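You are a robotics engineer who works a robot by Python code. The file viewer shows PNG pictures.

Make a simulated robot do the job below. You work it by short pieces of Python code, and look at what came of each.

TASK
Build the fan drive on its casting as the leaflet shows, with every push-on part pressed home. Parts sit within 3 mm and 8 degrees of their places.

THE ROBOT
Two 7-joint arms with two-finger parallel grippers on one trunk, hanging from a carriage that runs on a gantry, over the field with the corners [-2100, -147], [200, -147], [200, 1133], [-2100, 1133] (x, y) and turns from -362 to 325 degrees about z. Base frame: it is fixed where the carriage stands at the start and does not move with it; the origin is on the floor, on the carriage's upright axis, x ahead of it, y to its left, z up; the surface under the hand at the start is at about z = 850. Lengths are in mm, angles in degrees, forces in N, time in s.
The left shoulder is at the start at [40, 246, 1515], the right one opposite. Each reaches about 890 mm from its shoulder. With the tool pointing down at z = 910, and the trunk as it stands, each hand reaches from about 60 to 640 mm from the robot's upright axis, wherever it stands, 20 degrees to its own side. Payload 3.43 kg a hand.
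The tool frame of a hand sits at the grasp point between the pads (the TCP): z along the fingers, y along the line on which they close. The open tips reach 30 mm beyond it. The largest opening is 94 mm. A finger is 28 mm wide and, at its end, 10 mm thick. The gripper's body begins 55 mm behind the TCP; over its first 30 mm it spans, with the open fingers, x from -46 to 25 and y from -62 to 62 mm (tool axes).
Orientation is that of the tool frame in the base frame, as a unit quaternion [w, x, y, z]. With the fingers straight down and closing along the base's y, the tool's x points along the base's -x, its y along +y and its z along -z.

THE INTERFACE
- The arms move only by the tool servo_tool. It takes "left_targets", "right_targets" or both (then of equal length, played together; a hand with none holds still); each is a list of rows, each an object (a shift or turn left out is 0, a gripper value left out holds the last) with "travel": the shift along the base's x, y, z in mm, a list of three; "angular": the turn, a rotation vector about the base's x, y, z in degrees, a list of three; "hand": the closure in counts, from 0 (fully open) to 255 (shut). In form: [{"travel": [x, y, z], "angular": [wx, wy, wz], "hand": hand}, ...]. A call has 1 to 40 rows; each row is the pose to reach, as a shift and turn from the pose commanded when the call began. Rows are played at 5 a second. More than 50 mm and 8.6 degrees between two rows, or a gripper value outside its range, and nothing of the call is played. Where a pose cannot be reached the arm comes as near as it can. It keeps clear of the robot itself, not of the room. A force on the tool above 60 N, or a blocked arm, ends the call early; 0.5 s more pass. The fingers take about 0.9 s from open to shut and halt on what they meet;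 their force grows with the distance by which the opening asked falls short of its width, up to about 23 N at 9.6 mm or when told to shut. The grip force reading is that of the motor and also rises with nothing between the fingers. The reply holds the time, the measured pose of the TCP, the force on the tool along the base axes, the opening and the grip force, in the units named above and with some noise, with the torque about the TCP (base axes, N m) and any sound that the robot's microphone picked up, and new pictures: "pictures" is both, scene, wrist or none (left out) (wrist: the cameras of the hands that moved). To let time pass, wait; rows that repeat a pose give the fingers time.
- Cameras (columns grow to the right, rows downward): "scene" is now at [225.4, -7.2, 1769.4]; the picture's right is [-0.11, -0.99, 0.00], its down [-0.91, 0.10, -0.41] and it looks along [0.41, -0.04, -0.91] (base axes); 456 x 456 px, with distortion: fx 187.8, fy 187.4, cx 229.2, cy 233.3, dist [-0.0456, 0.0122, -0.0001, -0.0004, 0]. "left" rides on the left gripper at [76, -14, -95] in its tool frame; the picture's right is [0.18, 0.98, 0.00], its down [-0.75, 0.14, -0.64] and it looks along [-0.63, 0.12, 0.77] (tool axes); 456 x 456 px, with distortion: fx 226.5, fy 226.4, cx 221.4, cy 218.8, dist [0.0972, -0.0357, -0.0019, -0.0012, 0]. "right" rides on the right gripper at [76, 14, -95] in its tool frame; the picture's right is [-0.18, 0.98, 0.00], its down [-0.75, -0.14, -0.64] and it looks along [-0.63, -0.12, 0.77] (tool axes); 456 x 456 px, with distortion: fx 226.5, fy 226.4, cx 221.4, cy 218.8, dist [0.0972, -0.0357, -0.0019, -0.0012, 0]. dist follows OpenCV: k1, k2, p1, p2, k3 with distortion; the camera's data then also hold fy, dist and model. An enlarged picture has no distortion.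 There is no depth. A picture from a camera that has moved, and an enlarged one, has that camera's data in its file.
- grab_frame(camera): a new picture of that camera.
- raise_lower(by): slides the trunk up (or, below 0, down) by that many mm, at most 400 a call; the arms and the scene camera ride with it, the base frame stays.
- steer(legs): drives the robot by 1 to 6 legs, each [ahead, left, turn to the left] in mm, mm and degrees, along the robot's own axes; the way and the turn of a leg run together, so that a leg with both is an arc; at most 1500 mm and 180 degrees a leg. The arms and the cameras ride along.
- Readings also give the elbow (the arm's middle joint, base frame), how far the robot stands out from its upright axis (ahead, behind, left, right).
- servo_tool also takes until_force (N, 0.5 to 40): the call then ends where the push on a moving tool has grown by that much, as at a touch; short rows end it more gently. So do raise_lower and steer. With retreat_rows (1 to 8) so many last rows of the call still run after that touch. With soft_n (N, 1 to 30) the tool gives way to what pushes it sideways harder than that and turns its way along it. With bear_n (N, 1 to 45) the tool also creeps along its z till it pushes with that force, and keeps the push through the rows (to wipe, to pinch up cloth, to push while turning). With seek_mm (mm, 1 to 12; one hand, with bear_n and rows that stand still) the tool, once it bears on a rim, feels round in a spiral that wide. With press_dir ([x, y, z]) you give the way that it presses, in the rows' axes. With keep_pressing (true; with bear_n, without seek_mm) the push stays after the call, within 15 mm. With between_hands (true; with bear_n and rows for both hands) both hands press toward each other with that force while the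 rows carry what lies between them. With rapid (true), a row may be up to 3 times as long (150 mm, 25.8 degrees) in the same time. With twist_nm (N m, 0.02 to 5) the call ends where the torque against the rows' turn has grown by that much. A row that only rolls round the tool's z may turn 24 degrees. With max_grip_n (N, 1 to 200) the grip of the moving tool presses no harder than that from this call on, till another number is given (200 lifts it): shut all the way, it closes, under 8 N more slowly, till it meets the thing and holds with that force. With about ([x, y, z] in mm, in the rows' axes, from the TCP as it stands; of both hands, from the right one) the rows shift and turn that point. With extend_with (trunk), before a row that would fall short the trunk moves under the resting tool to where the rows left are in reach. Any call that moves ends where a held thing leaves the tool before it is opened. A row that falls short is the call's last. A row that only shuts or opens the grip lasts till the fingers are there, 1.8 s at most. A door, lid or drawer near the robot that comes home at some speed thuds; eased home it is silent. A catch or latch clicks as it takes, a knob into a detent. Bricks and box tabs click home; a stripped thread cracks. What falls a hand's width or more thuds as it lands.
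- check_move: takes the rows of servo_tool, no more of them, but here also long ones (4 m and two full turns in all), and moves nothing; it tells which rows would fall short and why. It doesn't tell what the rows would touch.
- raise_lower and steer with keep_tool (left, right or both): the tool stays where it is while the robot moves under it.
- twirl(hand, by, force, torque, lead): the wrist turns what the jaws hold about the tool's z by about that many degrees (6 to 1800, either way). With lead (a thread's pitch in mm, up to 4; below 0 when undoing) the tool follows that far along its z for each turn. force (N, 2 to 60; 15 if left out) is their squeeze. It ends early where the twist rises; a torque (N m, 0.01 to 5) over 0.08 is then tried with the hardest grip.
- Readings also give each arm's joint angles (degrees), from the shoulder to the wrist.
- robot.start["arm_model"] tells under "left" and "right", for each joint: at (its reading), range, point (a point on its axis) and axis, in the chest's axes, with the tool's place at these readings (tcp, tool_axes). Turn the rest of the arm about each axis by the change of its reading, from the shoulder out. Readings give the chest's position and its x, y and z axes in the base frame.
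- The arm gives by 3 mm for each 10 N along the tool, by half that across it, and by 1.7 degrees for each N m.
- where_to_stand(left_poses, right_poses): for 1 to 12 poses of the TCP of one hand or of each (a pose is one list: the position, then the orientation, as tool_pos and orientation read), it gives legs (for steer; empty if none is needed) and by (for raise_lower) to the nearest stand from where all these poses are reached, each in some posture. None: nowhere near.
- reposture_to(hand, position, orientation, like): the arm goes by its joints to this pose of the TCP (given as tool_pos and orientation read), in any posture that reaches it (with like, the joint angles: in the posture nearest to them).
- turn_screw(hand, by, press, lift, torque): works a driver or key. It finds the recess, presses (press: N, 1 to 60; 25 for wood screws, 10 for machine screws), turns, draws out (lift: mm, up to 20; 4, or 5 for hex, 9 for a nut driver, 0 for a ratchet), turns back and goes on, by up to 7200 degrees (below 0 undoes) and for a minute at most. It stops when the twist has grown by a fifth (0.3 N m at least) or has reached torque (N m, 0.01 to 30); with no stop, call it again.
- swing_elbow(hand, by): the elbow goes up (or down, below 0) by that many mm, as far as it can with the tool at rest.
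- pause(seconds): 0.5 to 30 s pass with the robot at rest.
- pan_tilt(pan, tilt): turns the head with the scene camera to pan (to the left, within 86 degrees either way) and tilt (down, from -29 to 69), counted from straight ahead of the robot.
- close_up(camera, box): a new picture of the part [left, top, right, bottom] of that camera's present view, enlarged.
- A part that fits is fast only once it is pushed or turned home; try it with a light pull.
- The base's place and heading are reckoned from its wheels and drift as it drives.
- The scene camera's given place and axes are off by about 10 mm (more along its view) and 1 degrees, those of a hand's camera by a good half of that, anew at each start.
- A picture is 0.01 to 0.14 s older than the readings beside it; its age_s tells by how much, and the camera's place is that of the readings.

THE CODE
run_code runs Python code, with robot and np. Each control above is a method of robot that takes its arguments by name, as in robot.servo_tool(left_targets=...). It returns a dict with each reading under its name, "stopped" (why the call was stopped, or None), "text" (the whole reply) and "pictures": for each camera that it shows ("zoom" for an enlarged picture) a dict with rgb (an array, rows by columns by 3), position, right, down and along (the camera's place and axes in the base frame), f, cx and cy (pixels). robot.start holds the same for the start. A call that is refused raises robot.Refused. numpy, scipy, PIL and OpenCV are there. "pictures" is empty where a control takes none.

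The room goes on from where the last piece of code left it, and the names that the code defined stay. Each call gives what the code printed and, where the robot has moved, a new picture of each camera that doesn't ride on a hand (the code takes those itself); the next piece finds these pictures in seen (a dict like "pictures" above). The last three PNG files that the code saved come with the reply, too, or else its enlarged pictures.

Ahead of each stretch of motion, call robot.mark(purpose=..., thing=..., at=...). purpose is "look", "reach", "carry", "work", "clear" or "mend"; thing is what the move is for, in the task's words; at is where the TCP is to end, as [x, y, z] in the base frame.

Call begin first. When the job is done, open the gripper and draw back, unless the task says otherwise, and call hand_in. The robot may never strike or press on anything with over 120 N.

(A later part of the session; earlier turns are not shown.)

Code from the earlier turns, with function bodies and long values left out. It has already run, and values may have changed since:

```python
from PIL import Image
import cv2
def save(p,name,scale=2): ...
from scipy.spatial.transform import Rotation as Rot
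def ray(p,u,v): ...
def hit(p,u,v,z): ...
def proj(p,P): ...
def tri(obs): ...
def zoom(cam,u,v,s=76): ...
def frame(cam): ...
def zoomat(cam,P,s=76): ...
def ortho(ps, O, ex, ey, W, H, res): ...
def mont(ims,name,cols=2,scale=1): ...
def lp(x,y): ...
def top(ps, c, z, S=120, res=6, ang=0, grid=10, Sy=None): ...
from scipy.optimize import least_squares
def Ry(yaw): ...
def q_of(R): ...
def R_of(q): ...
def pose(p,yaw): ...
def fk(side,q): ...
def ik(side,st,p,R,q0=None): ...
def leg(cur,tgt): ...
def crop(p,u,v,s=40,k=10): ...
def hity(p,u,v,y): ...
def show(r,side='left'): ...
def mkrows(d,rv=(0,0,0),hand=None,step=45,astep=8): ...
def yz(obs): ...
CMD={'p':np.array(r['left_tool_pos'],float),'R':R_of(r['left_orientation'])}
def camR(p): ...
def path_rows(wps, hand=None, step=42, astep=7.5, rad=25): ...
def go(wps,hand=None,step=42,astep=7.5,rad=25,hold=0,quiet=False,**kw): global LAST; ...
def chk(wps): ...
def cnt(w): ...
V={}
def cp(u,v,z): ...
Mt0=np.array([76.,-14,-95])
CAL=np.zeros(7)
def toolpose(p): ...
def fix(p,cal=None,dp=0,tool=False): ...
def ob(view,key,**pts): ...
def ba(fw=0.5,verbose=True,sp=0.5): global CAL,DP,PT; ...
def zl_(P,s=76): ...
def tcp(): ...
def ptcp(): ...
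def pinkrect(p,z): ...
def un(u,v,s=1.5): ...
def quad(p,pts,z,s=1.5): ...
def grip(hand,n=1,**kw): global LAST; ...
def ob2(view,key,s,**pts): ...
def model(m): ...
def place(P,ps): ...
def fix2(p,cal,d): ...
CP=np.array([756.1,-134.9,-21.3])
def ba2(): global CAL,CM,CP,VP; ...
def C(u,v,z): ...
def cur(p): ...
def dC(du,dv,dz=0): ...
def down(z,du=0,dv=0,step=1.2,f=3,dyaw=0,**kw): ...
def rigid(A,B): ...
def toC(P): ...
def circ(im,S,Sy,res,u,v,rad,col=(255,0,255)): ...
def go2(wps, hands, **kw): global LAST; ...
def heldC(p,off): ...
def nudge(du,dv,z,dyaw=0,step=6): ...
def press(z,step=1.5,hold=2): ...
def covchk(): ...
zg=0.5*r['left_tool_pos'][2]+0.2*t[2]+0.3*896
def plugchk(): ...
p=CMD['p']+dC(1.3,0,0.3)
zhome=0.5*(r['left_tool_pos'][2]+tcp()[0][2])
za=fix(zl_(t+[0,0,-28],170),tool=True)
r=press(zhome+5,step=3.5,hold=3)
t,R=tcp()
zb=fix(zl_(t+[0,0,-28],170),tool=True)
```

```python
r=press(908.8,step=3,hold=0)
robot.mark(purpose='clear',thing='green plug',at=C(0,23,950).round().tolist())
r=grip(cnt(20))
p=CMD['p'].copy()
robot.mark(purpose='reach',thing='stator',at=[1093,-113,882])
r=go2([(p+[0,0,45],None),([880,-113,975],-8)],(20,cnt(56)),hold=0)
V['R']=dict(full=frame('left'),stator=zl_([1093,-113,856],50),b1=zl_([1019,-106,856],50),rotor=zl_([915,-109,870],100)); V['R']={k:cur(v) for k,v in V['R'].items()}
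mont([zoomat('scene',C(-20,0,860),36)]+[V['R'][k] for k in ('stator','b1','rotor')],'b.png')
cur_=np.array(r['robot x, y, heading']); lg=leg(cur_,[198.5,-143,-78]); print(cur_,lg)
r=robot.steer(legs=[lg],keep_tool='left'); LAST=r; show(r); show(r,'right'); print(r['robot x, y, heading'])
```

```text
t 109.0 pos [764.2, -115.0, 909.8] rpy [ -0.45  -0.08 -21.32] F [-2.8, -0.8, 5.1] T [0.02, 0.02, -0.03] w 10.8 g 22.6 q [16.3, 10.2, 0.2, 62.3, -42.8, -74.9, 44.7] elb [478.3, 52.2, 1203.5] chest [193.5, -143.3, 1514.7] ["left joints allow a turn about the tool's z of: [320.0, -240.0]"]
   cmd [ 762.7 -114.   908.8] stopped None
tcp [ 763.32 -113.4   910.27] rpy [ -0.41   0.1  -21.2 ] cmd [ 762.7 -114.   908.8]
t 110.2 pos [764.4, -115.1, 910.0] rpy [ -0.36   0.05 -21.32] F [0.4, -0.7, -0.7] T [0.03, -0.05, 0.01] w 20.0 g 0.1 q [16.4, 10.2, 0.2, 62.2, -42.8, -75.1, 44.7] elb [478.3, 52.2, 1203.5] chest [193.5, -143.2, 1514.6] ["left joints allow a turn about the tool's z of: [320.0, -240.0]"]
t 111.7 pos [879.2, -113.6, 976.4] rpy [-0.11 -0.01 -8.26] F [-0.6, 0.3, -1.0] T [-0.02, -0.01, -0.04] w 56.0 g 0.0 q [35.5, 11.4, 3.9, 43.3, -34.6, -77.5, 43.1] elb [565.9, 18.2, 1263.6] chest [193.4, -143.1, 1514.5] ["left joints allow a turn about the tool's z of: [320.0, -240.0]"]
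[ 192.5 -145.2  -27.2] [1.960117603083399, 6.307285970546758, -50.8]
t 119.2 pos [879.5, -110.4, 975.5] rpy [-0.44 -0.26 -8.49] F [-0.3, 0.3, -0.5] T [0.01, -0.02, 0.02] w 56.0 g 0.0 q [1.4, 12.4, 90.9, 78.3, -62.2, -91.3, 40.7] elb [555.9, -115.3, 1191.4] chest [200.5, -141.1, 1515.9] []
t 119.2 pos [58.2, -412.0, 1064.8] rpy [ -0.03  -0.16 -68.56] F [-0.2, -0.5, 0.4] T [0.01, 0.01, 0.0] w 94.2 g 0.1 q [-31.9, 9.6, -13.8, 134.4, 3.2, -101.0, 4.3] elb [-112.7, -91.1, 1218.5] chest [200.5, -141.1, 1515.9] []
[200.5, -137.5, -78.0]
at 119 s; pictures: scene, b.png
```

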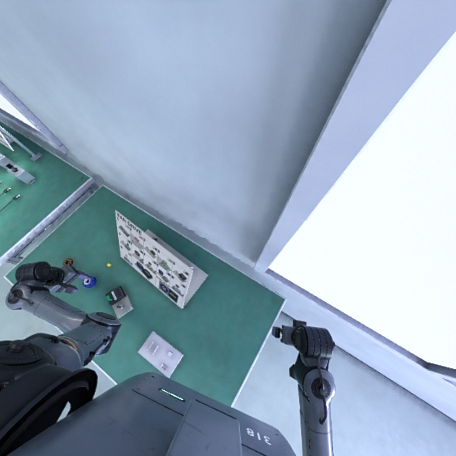

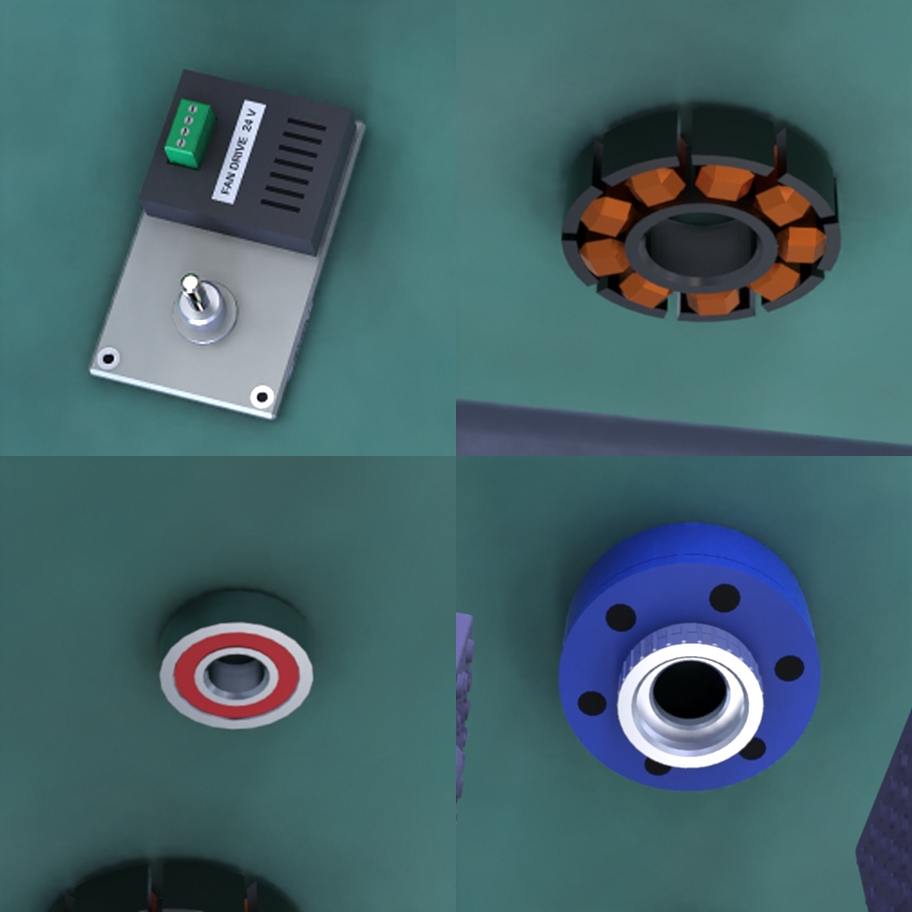

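```python
CMD['p']=np.array(r['left_tool_pos'],float); CMD['R']=R_of(r['left_orientation'])
ST=hit(V['R']['stator'],702-456,245,860); B1=hit(V['R']['b1'],236,676-456,857); RO=hit(V['R']['rotor'],691-456,686-456,871); print(ST,B1,RO)
rows,p,R=path_rows([([1025,-112,965],0)])
n=len(rows); rr=[dict(travel=(np.array([-90,12,0])*x['travel'][0]/rows[-1]['travel'][0]).tolist()) for x in rows]
print(robot.check_move(left_targets=rows,right_targets=rr)['text'])
r=robot.servo_tool(left_targets=rows,right_targets=rr); LAST=r; CMD['p']=p; CMD['R']=R; show(r); show(r,'right')
S7=frame('scene'); print('table end',hit(S7,286,299,850),hit(S7,233,406,850))
save(zoomat('scene',[20,-400,950],130),'a.png',1)
```

```text
[1091.59124177 -111.19965902  860.        ] [1017.25467017 -104.87903439  857.        ] [ 915.38246849 -108.11430487  871.        ]
every row is in reach
t 120.8 pos [1025.0, -113.3, 964.4] rpy [0.23 0.46 0.  ] F [-0.2, -0.8, -0.5] T [-0.02, 0.0, 0.02] w 56.0 g 0.0 q [1.7, 43.8, 72.0, 30.3, -33.1, -70.5, 32.6] elb [704.9, -92.1, 1290.3] chest [200.3, -141.1, 1515.9] ["left joints allow a turn about the tool's z of: [220.0, -220.0]", "right joints allow a turn about the tool's z of: [210.0, -60.0]"]
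t 120.8 pos [-32.7, -400.6, 1063.3] rpy [ -0.06  -0.32 -68.56] F [-0.4, -0.4, -0.3] T [-0.02, 0.01, -0.01] w 94.2 g 0.1 q [-40.1, -3.0, 5.3, 137.8, 9.4, -97.5, -24.6] elb [-59.0, -38.7, 1239.9] chest [200.3, -141.1, 1515.9] ["left joints allow a turn about the tool's z of: [220.0, -220.0]", "right joints allow a turn about the tool's z of: [210.0, -60.0]"]
table end [  81.23468949 -554.59368492  850.        ] [ 80.45833492 -82.86121797 850.        ]
at 121 s; pictures: scene, a.png
```

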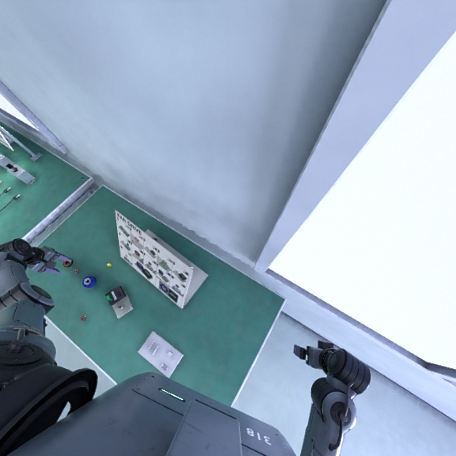

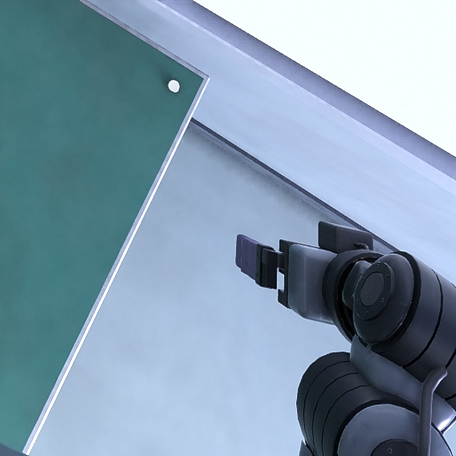

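```python
r=robot.raise_lower(by=-225,keep_tool='left'); LAST=r; show(r); show(r,'right')
if r['stopped'] or np.linalg.norm(CMD['p']-r['left_tool_pos'])>4:
    CMD['p']=np.array(r['left_tool_pos'],float); CMD['R']=R_of(r['left_orientation'])
W=[([ST[0],ST[1],945],0),([ST[0],ST[1],905],0)]
chk(W+[([ST[0]+4,ST[1],881],0)])
if not r['stopped']:
    r=go(W,step=30,hold=1); t,R=ptcp()
    z=zl_([ST[0],ST[1],858],110); V['S']=dict(st=z); print(toC(ST)); heldC(z,[0,0,45])
    mont([top(cur(z),ST[:2],h,56,12,0,2) for h in (860,850)],'a.png')
```

```text
t 123.9 pos [1025.3, -114.2, 965.0] rpy [0.11 0.11 0.  ] F [-1.1, 0.7, 0.9] T [0.02, 0.0, 0.03] w 56.0 g 0.1 q [15.0, 39.1, 91.5, 62.8, -54.8, -109.8, 39.9] elb [694.0, -139.4, 1103.6] chest [199.7, -140.8, 1338.1] ['left hand out of reach, approached as far as the arm can: row 1']
t 123.9 pos [-32.4, -401.8, 887.0] rpy [ -0.06  -0.32 -68.56] F [-0.1, 0.3, -0.6] T [0.0, 0.0, -0.02] w 94.2 g 0.1 q [-40.0, -3.0, 5.3, 137.8, 9.2, -97.6, -24.3] elb [-59.4, -42.0, 1060.2] chest [199.7, -140.8, 1338.1] ['left hand out of reach, approached as far as the arm can: row 1']
every row is in reach
t 125.5 pos [1090.7, -113.3, 904.9] rpy [0.23 0.23 0.  ] F [0.3, 0.4, 0.0] T [0.01, 0.03, -0.01] w 56.0 g 0.0 q [8.9, 57.4, 72.6, 23.2, -32.2, -79.4, 28.9] elb [752.3, -98.9, 1183.8] chest [199.7, -140.8, 1338.1] ["left joints allow a turn about the tool's z of: [200.0, -210.0]"]
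   cmd [1091.59 -111.2   905.  ] stopped None
tcp [1089.65 -113.75  904.19] rpy [0.18 0.26 0.04] cmd [1091.59 -111.2   905.  ]
[304.23784109 143.42038833 860.        ]
held at [303.83 142.22 859.55] yaw rel 21.16
at 125 s; pictures: scene, a.png
```

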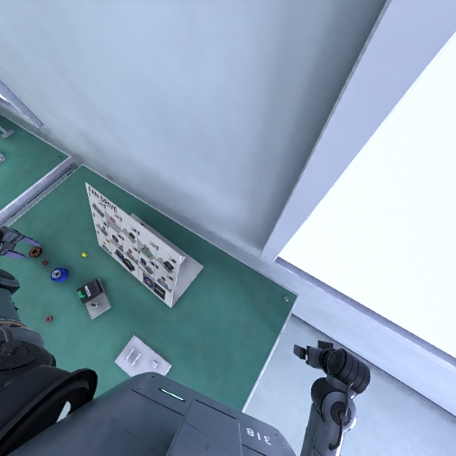

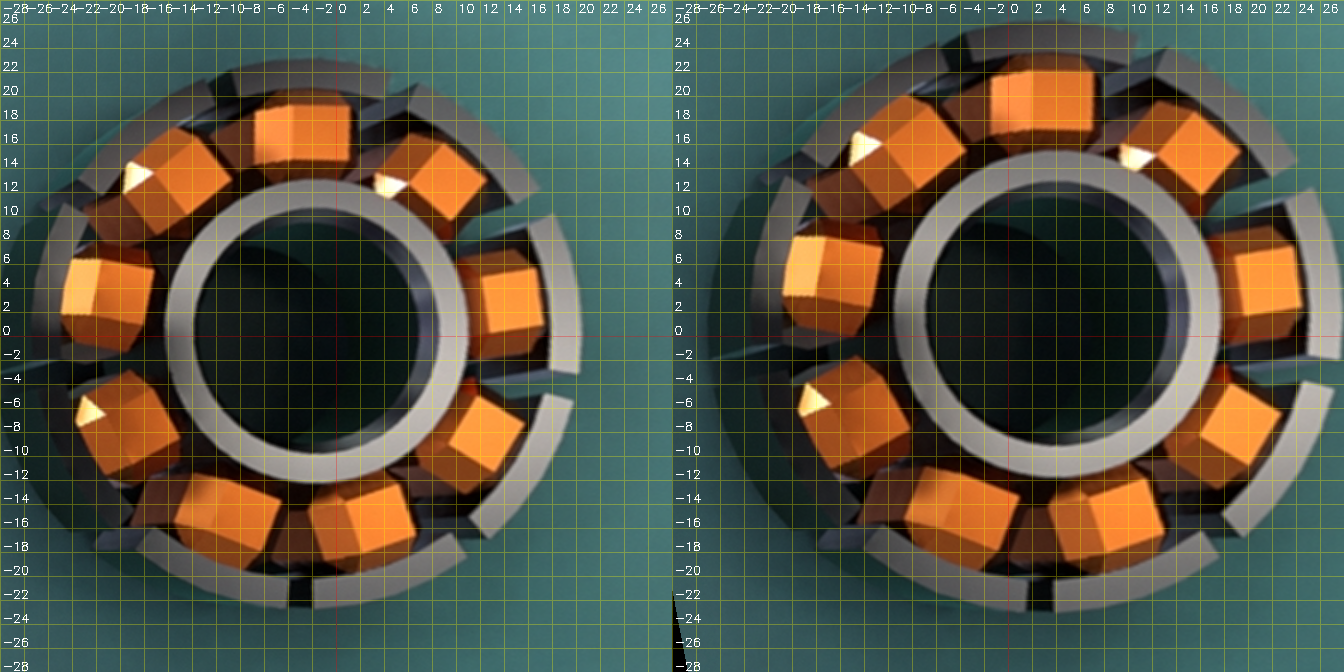

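```python
print(cur(z)['position']-toolpose(z)[1]@(Mt0+CAL[:3]))
p=CMD['p']+[-1.9,1.2,0]
r=go([([p[0],p[1],882.3],0)],step=10,hold=1)
r=grip(255)
t,R=ptcp(); z0=zl_(t+[0,0,-26],130); zg=0.5*r['left_tool_pos'][2]+0.25*t[2]+0.25*882.3; print(zg)
if 42<r['left_width']<47:
    robot.mark(purpose='carry',thing='stator',at=C(-63,0,892).round().tolist())
    r=go([(CMD['p']+[0,0,35],None),([1030,-112,925],-4)],step=25)
    t,R=tcp(); z1=zl_(t+[0,0,-26],130)
    mont([top(fix(zz,tool=True),[0,0],zg-861.5,64,11,0,2,Sy=50) for zz in (z0,z1)],'a.png')
```

```text
[1090.98831233 -112.31714251  904.54749123]
t 126.8 pos [1088.0, -112.4, 881.9] rpy [0.11 0.11 0.  ] F [0.5, -0.9, -0.8] T [-0.07, 0.04, 0.03] w 56.0 g 0.1 q [10.0, 58.1, 70.2, 18.0, -26.7, -75.0, 24.1] elb [751.6, -102.0, 1188.3] chest [199.5, -140.7, 1338.1] ["left joints allow a turn about the tool's z of: [200.0, -200.0]"]
   cmd [1089.69 -110.    882.3 ] stopped None
t 128.0 pos [1088.2, -112.5, 881.9] rpy [0.11 0.11 0.  ] F [0.2, -0.2, -0.1] T [0.02, 0.02, 0.0] w 45.6 g 23.4 q [10.0, 58.1, 70.2, 18.0, -26.7, -75.0, 24.1] elb [751.6, -102.0, 1188.3] chest [199.7, -140.8, 1338.1] ["left joints allow a turn about the tool's z of: [200.0, -200.0]"]
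tcp [1086.93 -112.39  881.23] rpy [ 0.1   0.23 -0.04] cmd [1089.69 -110.    882.3 ]
881.831428351873
t 129.5 pos [1030.4, -112.0, 924.5] rpy [ 0.13 -0.34 -4.01] F [-0.5, -0.8, -1.0] T [0.04, 0.04, 0.01] w 45.6 g 23.3 q [8.8, 41.5, 89.3, 53.5, -60.7, -99.6, 44.7] elb [698.0, -110.6, 1107.0] chest [199.9, -140.7, 1337.7] ["left joints allow a turn about the tool's z of: [240.0, -250.0]"]
   cmd [1030. -112.  925.] stopped None
at 130 s; pictures: scene, a.png
```

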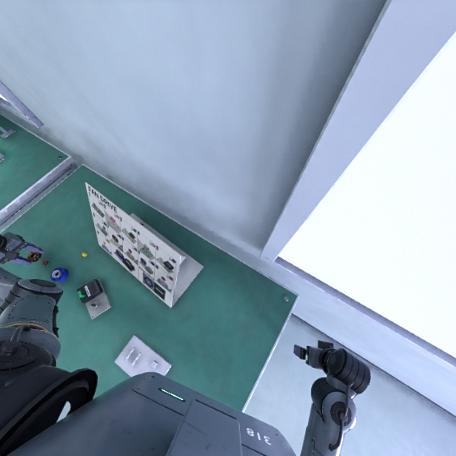

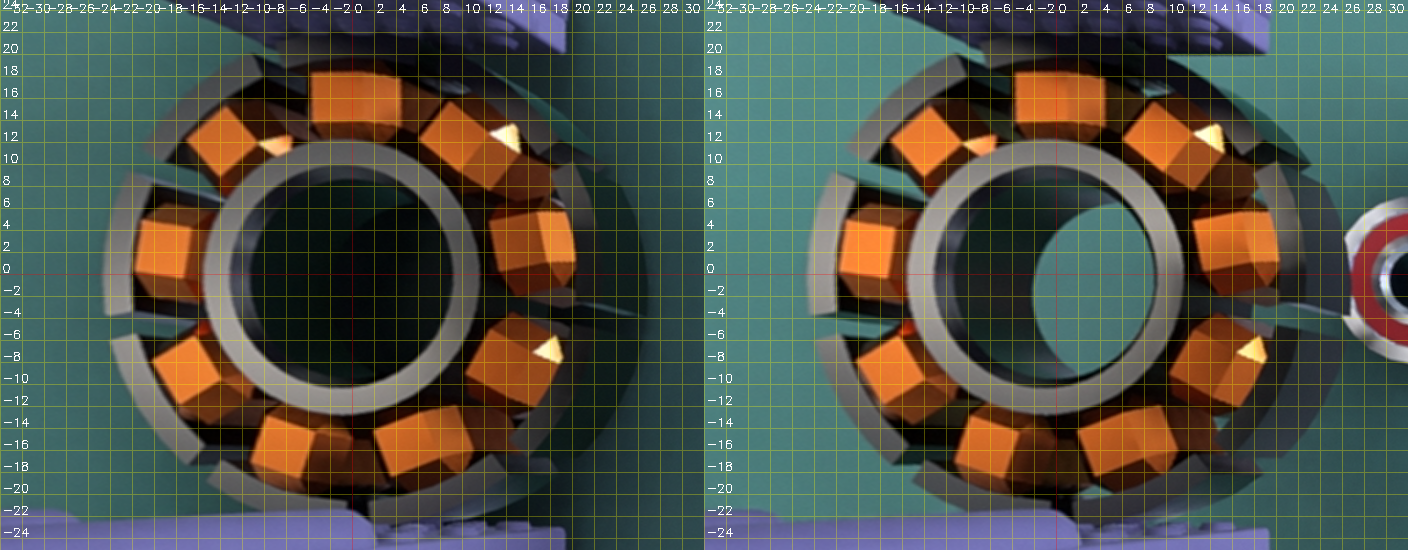

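```python
r=robot.raise_lower(by=95,keep_tool='left'); LAST=r; show(r)
if r['stopped'] or np.linalg.norm(CMD['p']-r['left_tool_pos'])>4:
    CMD['p']=np.array(r['left_tool_pos'],float); CMD['R']=R_of(r['left_orientation'])
SH=C(-63,0,897.5)
W=[([960,-112,952],-10),([SH[0]+20,SH[1],955],-31.1),([SH[0],SH[1],950],-31.1)]
txt=robot.check_move(left_targets=path_rows(W+[([SH[0],SH[1],890],None)])[0])['text']; print(txt)
if txt.startswith('every'):
    r=go(W,hold=1); t,R=ptcp()
    V['T']=dict(full=frame('left'),sh=zl_(SH-[0,0,15],150),h1=zl_(C(-90,32,856),60),h2=zl_(C(-90,-32,856),60))
    mont(list(V['T'].values()),'a.png')
```

```text
t 131.5 pos [1029.0, -113.5, 924.4] rpy [ 0.12 -0.11 -4.01] F [0.2, 1.1, -1.1] T [0.01, -0.01, -0.03] w 45.6 g 23.1 q [0.0, 43.5, 75.8, 38.0, -46.0, -76.5, 39.5] elb [699.4, -80.7, 1210.6] chest [199.1, -141.0, 1433.9] []
every row is in reach
t 136.1 pos [696.7, -112.6, 951.4] rpy [  0.17  -0.19 -31.21] F [0.1, 0.3, -1.2] T [0.02, 0.0, 0.01] w 45.6 g 23.2 q [-26.6, -9.1, 47.0, 120.9, 66.4, -104.5, -65.2] elb [392.2, -5.7, 1120.4] chest [199.1, -141.0, 1433.9] ["left joints allow a turn about the tool's z of: [50.0, -10.0]"]
   cmd [ 697.34 -112.69  950.  ] stopped None
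tcp [ 696.83 -111.69  949.62] rpy [ -0.01  -0.09 -31.12] cmd [ 697.34 -112.69  950.  ]
at 136 s; pictures: scene, a.png
```

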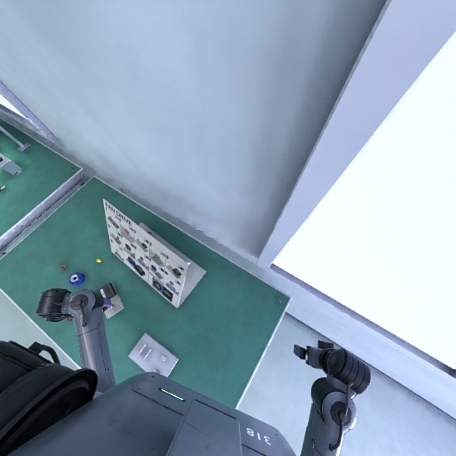

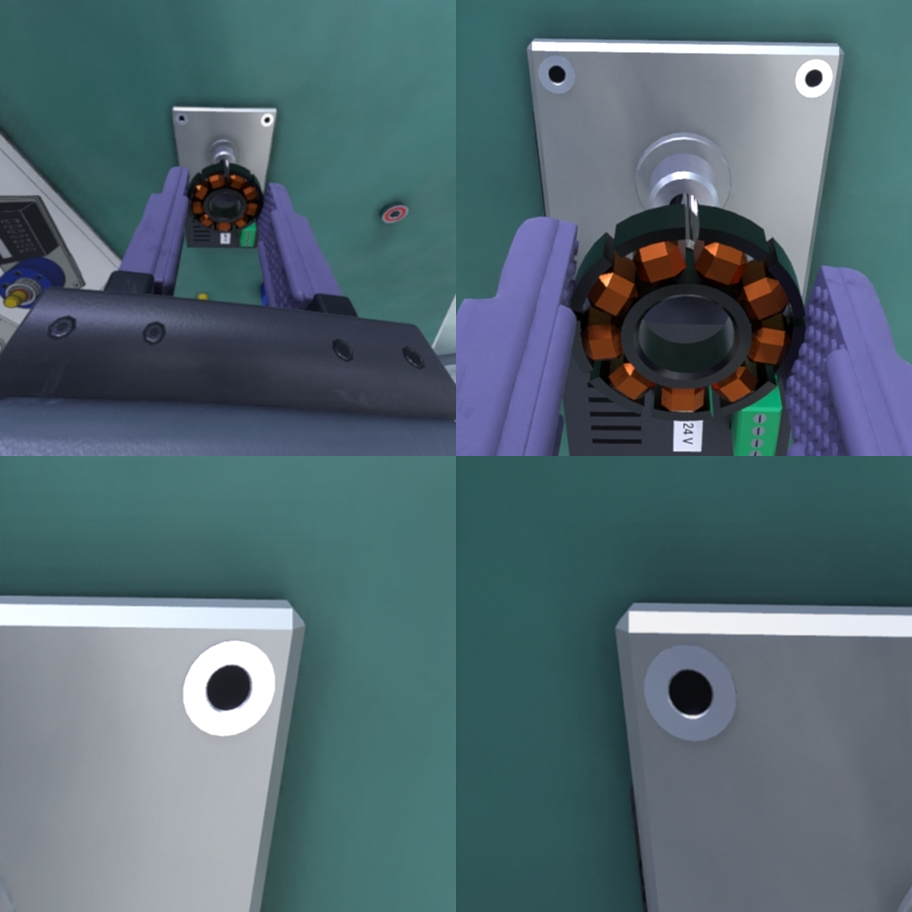

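```python
def darkc(p,c,z,S=24,res=12):
    im=top(p,c[:2],z,S,res,0,0).astype(float).mean(2); m=(cv2.GaussianBlur(im,(0,0),1)<55).astype(np.uint8)
    n,lab,stt,ce=cv2.connectedComponentsWithStats(m); best=None
    for i in range(1,n):
        a=stt[i,4]/res**2; w,h=stt[i,2]/res,stt[i,3]/res
        if 9<a<24 and abs(w-h)<0.9 and a/(w*h)>0.68: best=i
    if best is None: return None
    return np.array([c[0]+(ce[best,0]+.5)/res-S/2,c[1]-(ce[best,1]+.5)/res+S/2,z])
def locate(off=None,upd=True):
    global CP
    ps=[cur(zl_(C(-90.08,s*31.97,856),70)) for s in (1,-1)]
    H=[darkc(p,C(-90.08,s*31.97,856),856.03) for p,s in zip(ps,(1,-1))]
    if any(h is None for h in H): print('hole not found',H); return None
    o=ps[0]['position']; k=63.94/np.linalg.norm(H[0]-H[1]); H=[o+(h-o)*k for h in H]; dz=H[0][2]-856.03
    d=H[0]-H[1]; yaw=np.degrees(np.arctan2(d[1],d[0]))-90; m=(H[0]+H[1])/2; u=np.array([np.cos(np.radians(yaw)),np.sin(np.radians(yaw)),0])
    sh=m+27.02*u; cp_=np.r_[(m+90.08*u)[:2],yaw]
    print('casting',cp_.round(2),'dz',round(dz,2),'shaft',sh[:2].round(2))
    if upd: CP=cp_
    if off is not None:
        R=toolpose(frame('left'))[1]; t=o-R@(Mt0+CAL[:3]); b=t+R@np.array(off,float); e=sh-b
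        print('  err xy',e[:2].round(2),'held z',round(b[2]-dz,2),'tcp z',round(t[2]-dz,2)); return e[:2]
e=locate([-0.55,-0.2,31.8])
pc_=fix2(V['C']['shaft'],CAL,VP['C']); CP0=np.array([756.11,-135.38,-21.12])
def rings(p,c,lst,s=2):
    im=cv2.resize(p['rgb'],None,fx=s,fy=s,interpolation=cv2.INTER_CUBIC); a=np.linspace(0,2*np.pi,60)
    for rad,z in lst:
        uv=(proj(p,np.c_[c[0]+rad*np.cos(a),c[1]+rad*np.sin(a),np.full(60,z)])+.5)*s-.5
        for u,v in uv: cv2.circle(im,(int(round(u)),int(round(v))),1,(255,0,0),-1)
    return im
L=[(13,856),(13,859),(9,859),(8,872),(4,872),(2.8,897.5)]
mont([rings(pc_,place([-63.06,0,0],CP0),L),rings(cur(V['T']['sh']),C(-63.06,0,0),L)],'a.png')
```

```text
casting [ 757.45 -136.38  -21.19] dz 0.14 shaft [ 698.65 -113.59]
  err xy [ 1.2  -0.59] held z 918.58 tcp z 950.37
at 136 s; pictures: a.png
```

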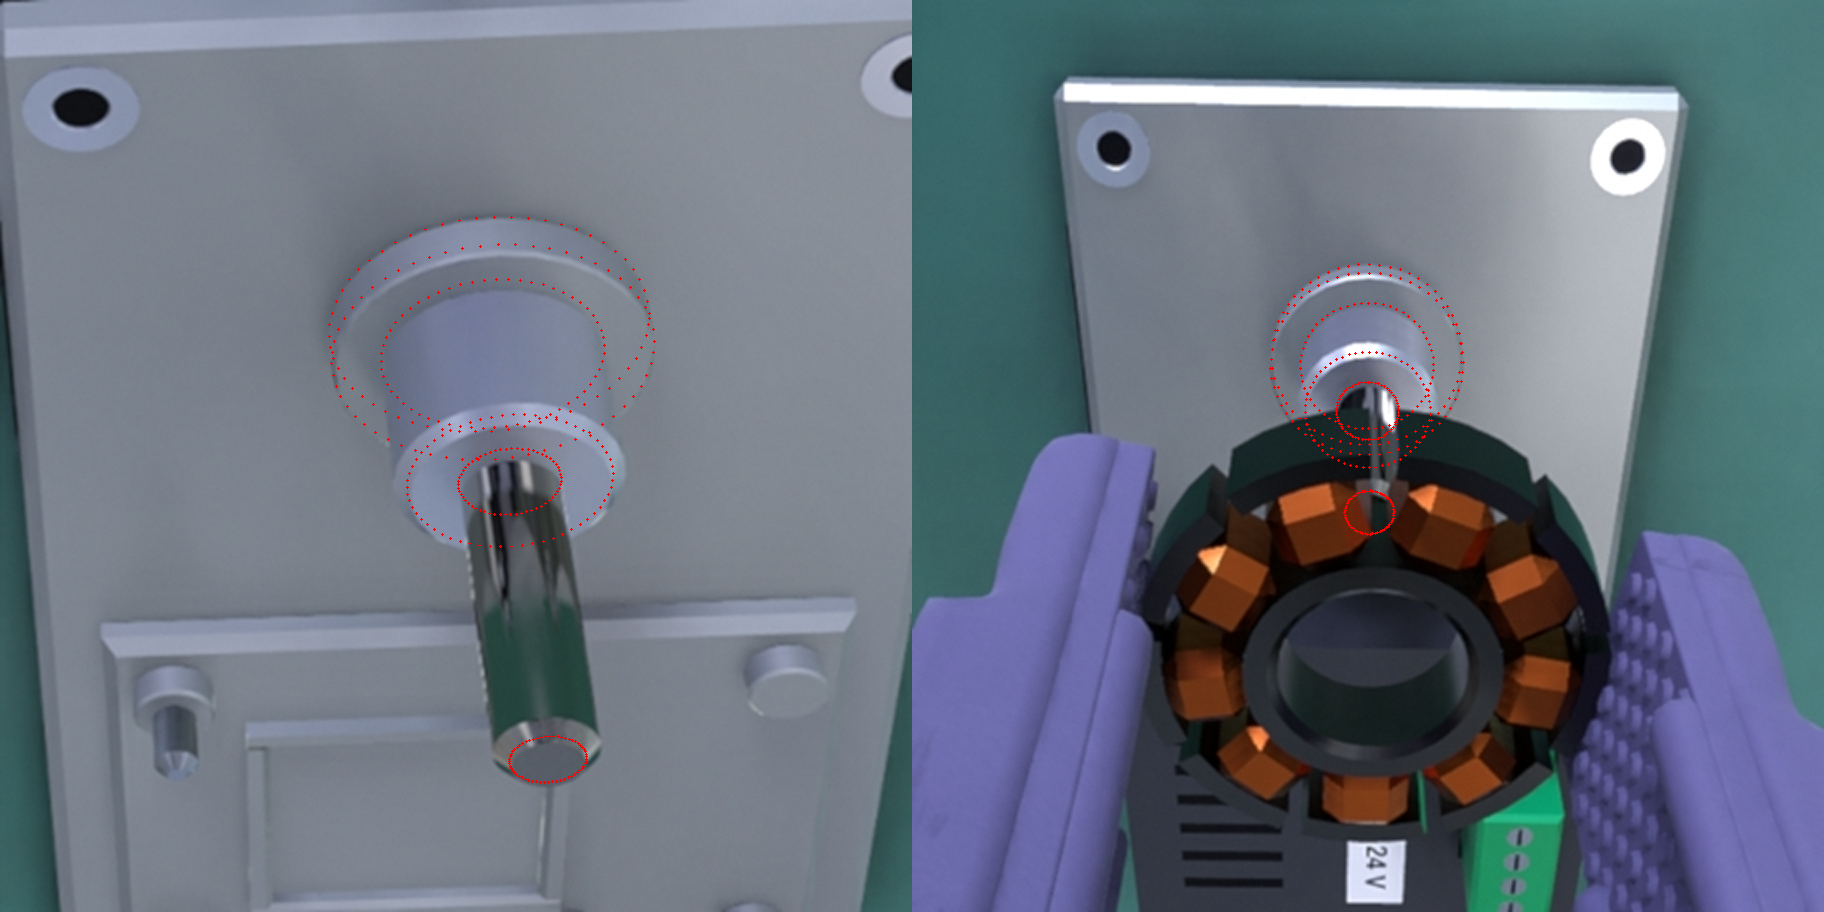

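```python
def nudgexy(e,z,step=12):
    p=CMD['p']+[e[0],e[1],0]
    return go([([p[0],p[1],max(p[2]-8,(p[2]+z)/2)],None),([p[0],p[1],z],None)],step=step,rad=2,hold=1)
def downxy(e,z,**kw):
    d=Rot.from_euler('z',-CP[2],degrees=True).apply([e[0],e[1],0]); return down(z,d[0],d[1],**kw)
off=[-0.55,-0.2,31.8]
r=nudgexy(e,908.5); e=locate(off)
if e is not None and np.linalg.norm(e)<2:
    r=downxy(e,890.5,f=3,step=1.6); e=locate(off)
t,R=tcp(); save(zl_(t+[0,0,-26],150),'a.png',2)
```

```text
t 137.5 pos [696.6, -114.4, 909.2] rpy [  0.17  -0.19 -31.21] F [0.1, -0.7, 0.4] T [-0.06, -0.04, 0.02] w 45.6 g 22.4 q [-17.1, -13.4, 54.1, 113.4, 68.0, -96.6, -76.1] elb [378.3, -59.1, 1104.7] chest [199.1, -140.9, 1433.9] ["left joints allow a turn about the tool's z of: [0.0, -250.0]"]
   cmd [ 698.54 -113.28  908.5 ] stopped None
casting [ 757.2  -135.74  -21.19] dz -0.14 shaft [ 698.41 -112.95]
  err xy [0.31 1.2 ] held z 877.1 tcp z 908.9
t 139.1 pos [698.0, -113.2, 904.9] rpy [  0.17  -0.19 -31.21] F [0.3, 0.1, -0.6] T [0.0, 0.0, -0.01] w 45.6 g 23.0 q [-15.6, -14.0, 55.8, 112.5, 67.9, -95.6, -77.8] elb [381.7, -70.6, 1105.8] chest [199.1, -141.0, 1433.9] ["left joints allow a turn about the tool's z of: [0.0, -250.0]", "stopped in row 6 (left hand): the force on the tool changed by as much as was asked; the commanded pose now lies on the row's line, as far along as the tool got"]
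   cmd [ 698.  -113.2  904.9] stopped stopped in row 6 (left hand): the force on the tool changed by as much as was asked; the commanded pose now lies on the row's line, as far along as the tool got
casting [ 757.39 -135.63  -21.25] dz -0.19 shaft [ 698.62 -112.78]
  err xy [0.04 0.19] held z 872.39 tcp z 904.19
at 139 s; pictures: scene, a.png
```

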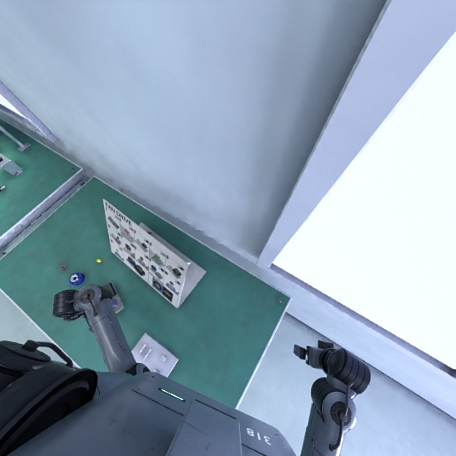

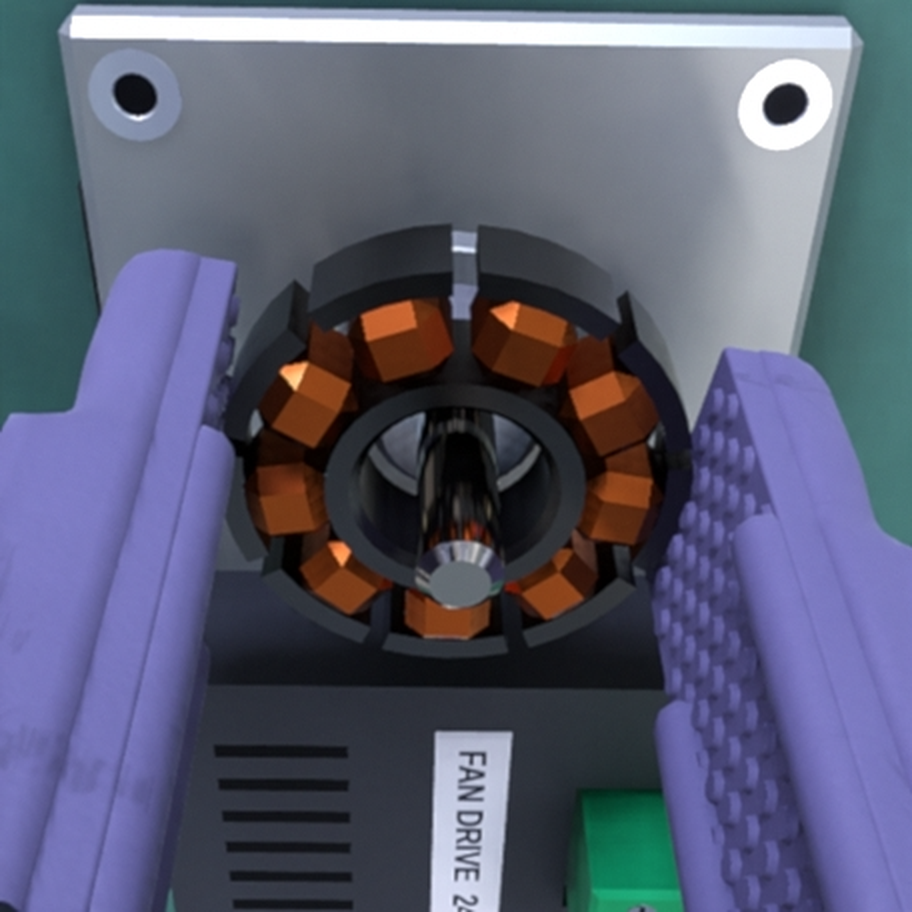

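```python
r=down(890.5,f=8,step=1.6); e=locate(off)
t,R=tcp(); save(zl_(t+[0,0,-26],150),'a.png',2)
```

```text
t 141.6 pos [699.1, -112.7, 891.7] rpy [  0.2   -0.3  -31.21] F [-1.0, 0.5, 5.0] T [-0.04, 0.04, -0.01] w 45.6 g 22.4 q [-11.5, -15.2, 59.8, 110.2, 67.4, -92.6, -81.7] elb [375.9, -89.1, 1101.2] chest [199.2, -140.7, 1434.0] ["left joints allow a turn about the tool's z of: [0.0, -260.0]", 'the left upper arm leant on something, up to 50 N', 'heard: snap', 'hardest press of base, trunk or arm so far: 47 N']
   cmd [ 698.85 -112.08  890.5 ] stopped None
casting [ 758.53 -136.15  -21.52] dz -0.58 shaft [ 699.86 -113.02]
  err xy [ 0.58 -0.26] held z 860.58 tcp z 892.38
at 142 s; hardest press of base, trunk or arm so far: 47 N; pictures: scene, a.png
```

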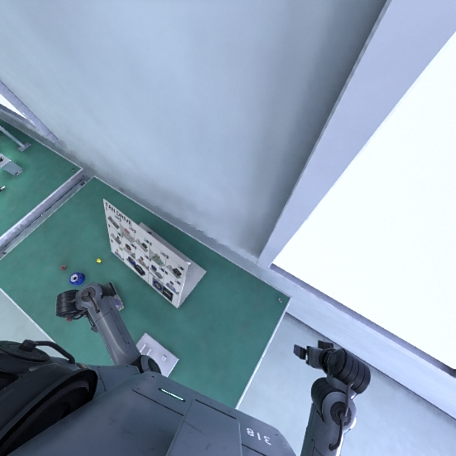

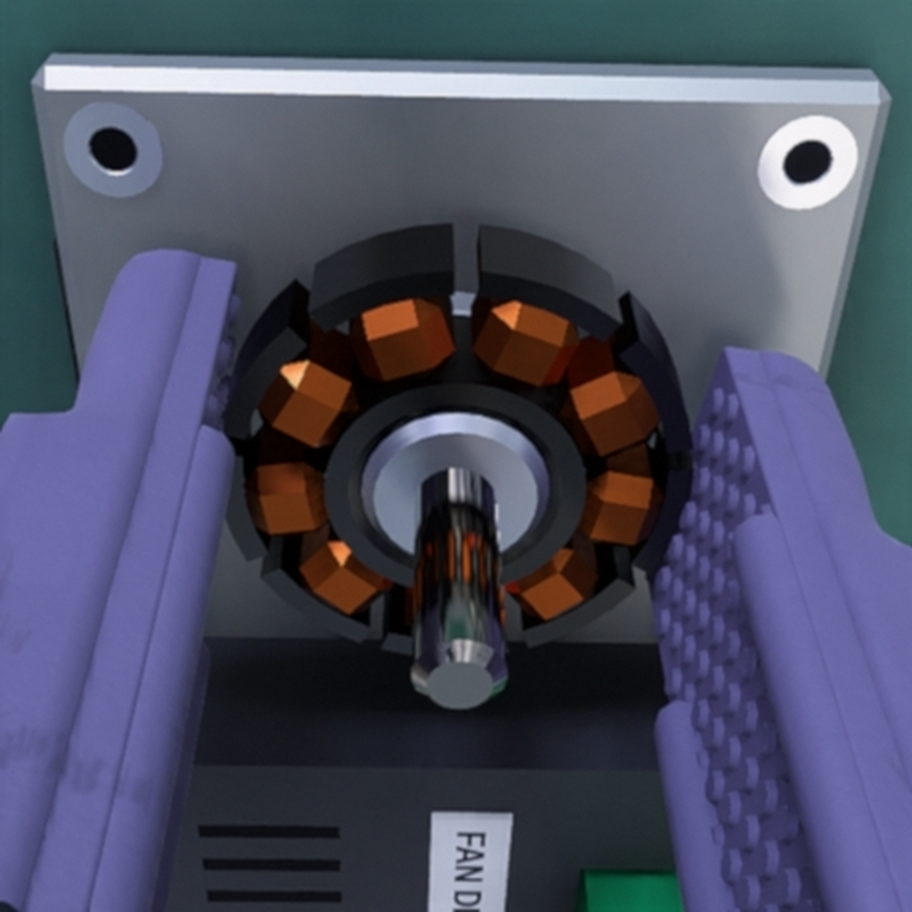

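```python
def ikj(st,p,R,j,val,q0):
    Rb=Rot.from_euler('z',st[2],degrees=True).as_matrix(); o=np.array([st[0],st[1],st[3]])
    pl=Rb.T@(np.array(p)-o); Rl=Rb.T@R.as_matrix()
    def f(q):
        a,b,_=fk('left',q); return np.r_[a-pl,200*Rot.from_matrix(b@Rl.T).as_rotvec(),q[j]-val]
    s=least_squares(f,q0); return s.x,np.linalg.norm(s.fun),Rb@fk('left',s.x)[2][3]+o
q0=np.array(r['left_joint angles']); stn=(199.2,-140.7,-78,1434)
q=q0
for v in (60,50,40,30,20,10):
    q,e_,el=ikj(stn,[699,-113,892],Ry(-31.2),2,v,q); print('j3',q.round(),round(e_,1),el.round())
q=q0
for v in (80,70,60,40,20,0,-20,-40,-60):
    q,e_,el=ikj(stn,[699,-113,892],Ry(-31.2),4,v,q); print('j5',q.round(),round(e_,1),el.round())
for stn in [(199,-141,-50,1400),(199,-141,-42,1380),(199,-141,-55,1420)]:
    print(stn)
    for P in ([699,-113,892],[699,-113,950],[1017,-105,881],[915,-108,885],[900,-220,882],[818,22,881]):
        q,e_,el=ik('left',stn,P,Ry(-21),np.array([0,5,20,90,0,-90,0.])); print('  ',P,q.round(),round(e_,1),el.round())
```

```text
j3 [-12. -15.  60. 110.  66. -93. -81.] 0.0 [ 376.  -91. 1104.]
j3 [-17.  -7.  50. 106.  93. -99. -96.] 0.0 [ 415.  -54. 1104.]
j3 [ -24.    1.   40.  103.  108. -106.  -99.] 0.0 [ 449.  -12. 1114.]
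j3 [ -30.    9.   30.  101.  118. -115.  -96.] 0.0 [ 487.   25. 1133.]
j3 [ -35.   18.   20.   99.  126. -123.  -91.] 0.0 [ 530.   51. 1157.]
j3 [ -39.   28.   10.   98.  134. -131.  -85.] 0.0 [ 575.   63. 1183.]
j5 [-14. -12.  56. 108.  80. -95. -89.] 0.0 [ 394.  -77. 1102.]
j5 [-12. -14.  59. 109.  70. -93. -83.] 0.0 [ 381.  -87. 1103.]
j5 [-11. -17.  62. 111.  60. -92. -76.] 0.0 [ 370.  -96. 1105.]
j5 [ -9. -20.  68. 113.  40. -91. -62.] 0.0 [ 352. -110. 1108.]
j5 [ -6. -23.  74. 114.  20. -90. -48.] 0.0 [ 341. -123. 1111.]
j5 [ -4. -24.  81. 114.  -0. -90. -35.] 0.0 [ 338. -135. 1112.]
j5 [ -1. -24.  88. 114. -20. -90. -21.] 0.0 [ 343. -148. 1111.]
j5 [  2. -22.  94. 113. -40. -91.  -7.] 0.0 [ 355. -159. 1108.]
j5 [  6. -19. 101. 111. -60. -92.   7.] 0.0 [ 374. -171. 1105.]
(199, -141, -50, 1400)
   [699, -113, 892] [-14.  -7.  28. 113.   4. -98.  -4.] 0.0 [ 359.   11. 1065.]
   [699, -113, 950] [ -13.   -5.   28.  121.    5. -107.   -4.] 0.0 [ 368.   14. 1064.]
   [1017, -105, 881] [ 39.  29.  31.  29.  -1. -76. -12.] 0.0 [ 679.  -53. 1191.]
   [915, -108, 885] [ 16.  13.  37.  71.   3. -92. -12.] 0.0 [ 559.  -42. 1094.]
   [900, -220, 882] [ 22.  11.  25.  66.   0. -90.   2.] 0.0 [ 568.  -79. 1104.]
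   [818, 22, 881] [  1.   2.  52.  94.   9. -96. -33.] 0.0 [ 457.   -5. 1063.]
(199, -141, -42, 1380)
   [699, -113, 892] [ -10.   -3.   19.  112.    1. -101.    1.] 0.0 [ 367.   27. 1041.]
   [699, -113, 950] [  -8.   -2.   19.  119.    1. -111.    1.] 0.0 [ 379.   24. 1040.]
   [1017, -105, 881] [ 55.  26.  17.  10.  -0. -68. -10.] 2.6 [ 694.  -43. 1231.]
   [915, -108, 885] [ 23.  12.  26.  68.   1. -93.  -8.] 0.0 [ 562.  -25. 1087.]
   [900, -220, 882] [ 29.   9.  15.  60.  -1. -90.   4.] 0.0 [ 572.  -68. 1103.]
   [818, 22, 881] [  3.   4.  41.  94.   7. -99. -27.] 0.0 [ 457.   20. 1046.]
(199, -141, -55, 1420)
   [699, -113, 892] [-15. -10.  35. 112.   6. -94.  -9.] 0.0 [ 353.   -6. 1088.]
   [699, -113, 950] [ -15.   -9.   34.  121.    7. -103.   -8.] 0.0 [ 360.    1. 1088.]
   [1017, -105, 881] [ 33.  31.  38.  30.  -1. -74. -13.] 0.0 [ 680.  -63. 1199.]
   [915, -108, 885] [ 13.  13.  44.  71.   3. -90. -15.] 0.0 [ 558.  -54. 1108.]
   [900, -220, 882] [ 18.  11.  32.  67.   1. -88.  -0.] 0.0 [ 565.  -89. 1116.]
   [818, 22, 881] [ -0.   1.  60.  92.  10. -93. -37.] 0.0 [ 460.  -26. 1082.]
at 142 s; hardest press of base, trunk or arm so far: 47 N; pictures: none, as the robot has not moved
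```

```python
za=fix(zl_(C(-75,0,860),170),tool=True)
robot.mark(purpose='mend',thing='stator; free the upper arm from the trunk',at=(CMD['p']+[4,0,7]).round().tolist())
rows=[dict(travel=[2,0,5.5])]+[dict(travel=[4,0,7.5])]*3
rr=[dict(travel=(np.array([100,0,0])*k).tolist()) for k in (.2,.55,.85,1)]
r=robot.servo_tool(left_targets=rows,right_targets=rr); LAST=r; CMD['p']=CMD['p']+[4,0,7.5]; show(r); show(r,'right')
zb=fix(zl_(C(-75,0,864),170),tool=True)
mont([top(q,[10,0],36,56,8,0,2,Sy=84) for q in (za,zb)],'a.png')
```

```text
t 142.8 pos [703.1, -113.6, 895.6] rpy [  0.     0.   -31.32] F [0.5, -0.3, -3.5] T [0.01, 0.05, 0.01] w 45.6 g 22.6 q [-14.1, -13.0, 56.5, 110.2, 70.4, -95.0, -80.9] elb [384.8, -75.9, 1102.4] chest [199.2, -141.5, 1432.9] ["left joints allow a turn about the tool's z of: [0.0, -260.0]", "right joints allow a turn about the tool's z of: [180.0, -190.0]", 'the left upper arm leant on something, up to 41 N', 'hardest press of base, trunk or arm so far: 47 N']
t 142.8 pos [68.8, -401.2, 980.9] rpy [ -0.19  -0.13 -68.56] F [0.6, 0.0, -0.5] T [-0.01, 0.0, -0.02] w 94.2 g 0.1 q [-32.4, 11.7, -16.7, 134.8, 2.3, -100.3, 8.8] elb [-122.5, -93.6, 1136.6] chest [199.2, -141.5, 1432.9] ["left joints allow a turn about the tool's z of: [0.0, -260.0]", "right joints allow a turn about the tool's z of: [180.0, -190.0]", 'the left upper arm leant on something, up to 41 N', 'hardest press of base, trunk or arm so far: 47 N']
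at 143 s; hardest press of base, trunk or arm so far: 47 N; pictures: scene, a.png
```

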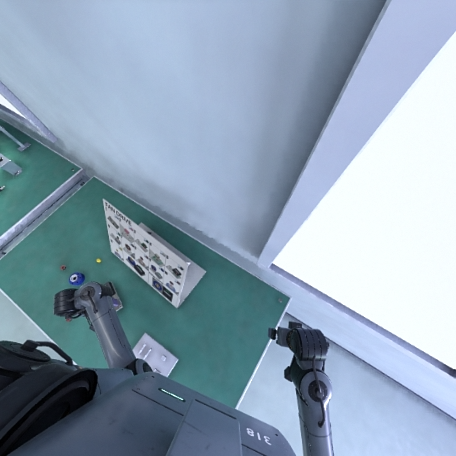

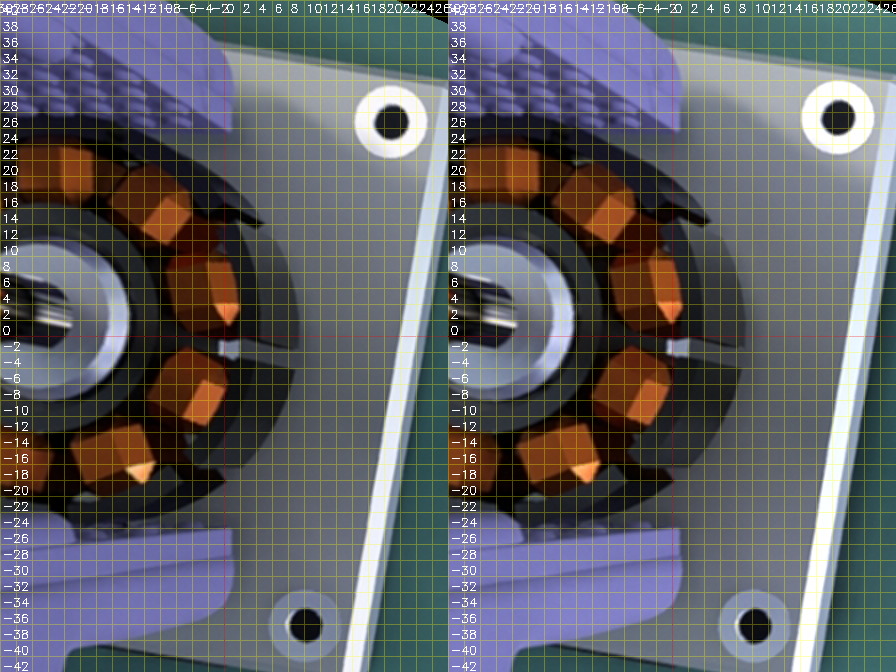

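```python
r=go([(np.r_[CMD['p'][:2]+[2,0],890.8],None)],step=8)
robot.mark(purpose='clear',thing='stator',at=[705,-113,950])
r=grip(cnt(54))
B2=hit(fix2(V['B']['b2'],CAL,VP['B']),1149-912,238,857); print(B2)
p=CMD['p'].copy()
robot.mark(purpose='reach',thing='first bearing',at=[B2[0],B2[1],882])
r=go2([(p+[1,1,58],None),([B2[0]-10,B2[1]-10,945],-21),([B2[0],B2[1],945],-21)],(30,cnt(34)),rad=15,hold=0)
cur_=np.array([199.2,-141,-78.]); lg=leg(cur_,[198.5,-142,-48]); print(r['robot x, y, heading'],lg)
r=robot.steer(legs=[lg],keep_tool='left'); LAST=r; show(r); show(r,'right'); print(r['robot x, y, heading'])
```

```text
t 143.3 pos [704.7, -114.8, 891.9] rpy [  0.14  -0.08 -31.21] F [-1.7, -0.4, 3.0] T [-0.04, 0.06, 0.02] w 45.6 g 23.1 q [-12.2, -13.3, 58.3, 109.1, 70.2, -93.7, -82.5] elb [388.0, -85.8, 1103.8] chest [199.4, -141.7, 1433.1] ["left joints allow a turn about the tool's z of: [0.0, -260.0]", 'hardest press of base, trunk or arm so far: 47 N']
   cmd [ 704.85 -112.08  890.8 ] stopped None
t 144.5 pos [704.7, -114.9, 891.8] rpy [  0.14  -0.08 -31.21] F [0.8, 0.8, -0.3] T [-0.02, -0.02, -0.01] w 54.2 g 0.0 q [-12.3, -13.3, 58.1, 109.1, 70.2, -93.8, -82.4] elb [382.8, -81.1, 1103.8] chest [199.3, -141.5, 1432.9] ["left joints allow a turn about the tool's z of: [0.0, -260.0]", 'hardest press of base, trunk or arm so far: 47 N']
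[816.54479145  21.5758159  857.        ]
t 146.3 pos [815.1, 20.6, 943.9] rpy [ -0.38   0.16 -21.09] F [-0.2, -0.8, -0.5] T [-0.01, -0.01, -0.02] w 34.4 g 0.1 q [-13.6, 5.8, 78.2, 94.5, 63.6, -106.6, -83.7] elb [495.5, -43.8, 1106.9] chest [199.4, -141.5, 1433.2] ["left joints allow a turn about the tool's z of: [180.0, -30.0]", 'hardest press of base, trunk or arm so far: 47 N']
[200.5, -137.5, -78.0] [0.5798138157460971, -1.0901048977171526, 29.999999999999996]
t 151.0 pos [817.2, 11.8, 944.7] rpy [  0.36  -0.05 -21.56] F [0.2, 0.7, -0.1] T [-0.01, 0.0, 0.0] w 34.4 g 0.1 q [-2.8, 13.1, 32.1, 93.4, 58.0, -104.6, -62.2] elb [489.0, 43.9, 1106.5] chest [200.4, -142.6, 1434.1] ['hardest press of base, trunk or arm so far: 47 N']
t 151.0 pos [211.0, -433.6, 979.9] rpy [ -0.03  -0.25 -39.52] F [-0.2, 0.3, 0.6] T [0.05, -0.03, -0.02] w 94.2 g 0.0 q [-32.5, 11.5, -16.6, 134.7, 2.4, -100.2, 8.5] elb [-104.2, -255.2, 1136.0] chest [200.4, -142.6, 1434.1] ['hardest press of base, trunk or arm so far: 47 N']
[198.7, -142.4, -48.9]
at 151 s; hardest press of base, trunk or arm so far: 47 N; pictures: scene
```

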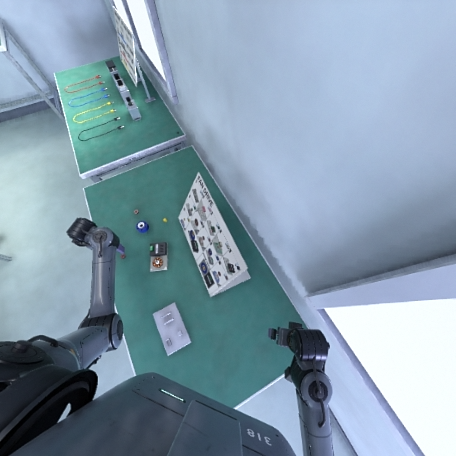

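```python
r=robot.raise_lower(by=-42); LAST=r; show(r)
CMD['p']=np.array(r['left_tool_pos'],float); CMD['R']=R_of(r['left_orientation'])
t,R=ptcp(); z=zl_(B2,90); heldC(z,[0,0,45]); print(cur(z)['position']-toolpose(z)[1]@(Mt0+CAL[:3]))
mont([top(cur(z),B2[:2],857,40,14,0,2),top(V['R']['b1'],B1[:2],857,40,14,0,2)],'a.png')
save(zoomat('scene',C(-25,0,860),44),'b.png',1)
```

```text
t 152.1 pos [818.6, 11.5, 902.8] rpy [  0.36  -0.05 -21.56] F [-0.1, -0.6, -0.1] T [0.0, 0.0, 0.02] w 34.4 g 0.0 q [-2.9, 13.0, 32.2, 93.5, 57.5, -104.6, -61.8] elb [483.5, 44.5, 1064.1] chest [199.2, -141.8, 1390.1] ['hardest press of base, trunk or arm so far: 47 N']
tcp [816.73  12.1  902.33] rpy [  0.31  -0.11 -21.4 ] cmd [818.6  11.5 902.8]
held at [  1.52 159.61 857.56] yaw rel 0.11
[818.31936537  11.59023757 902.56413914]
at 152 s; hardest press of base, trunk or arm so far: 47 N; pictures: scene, a.png, b.png
```

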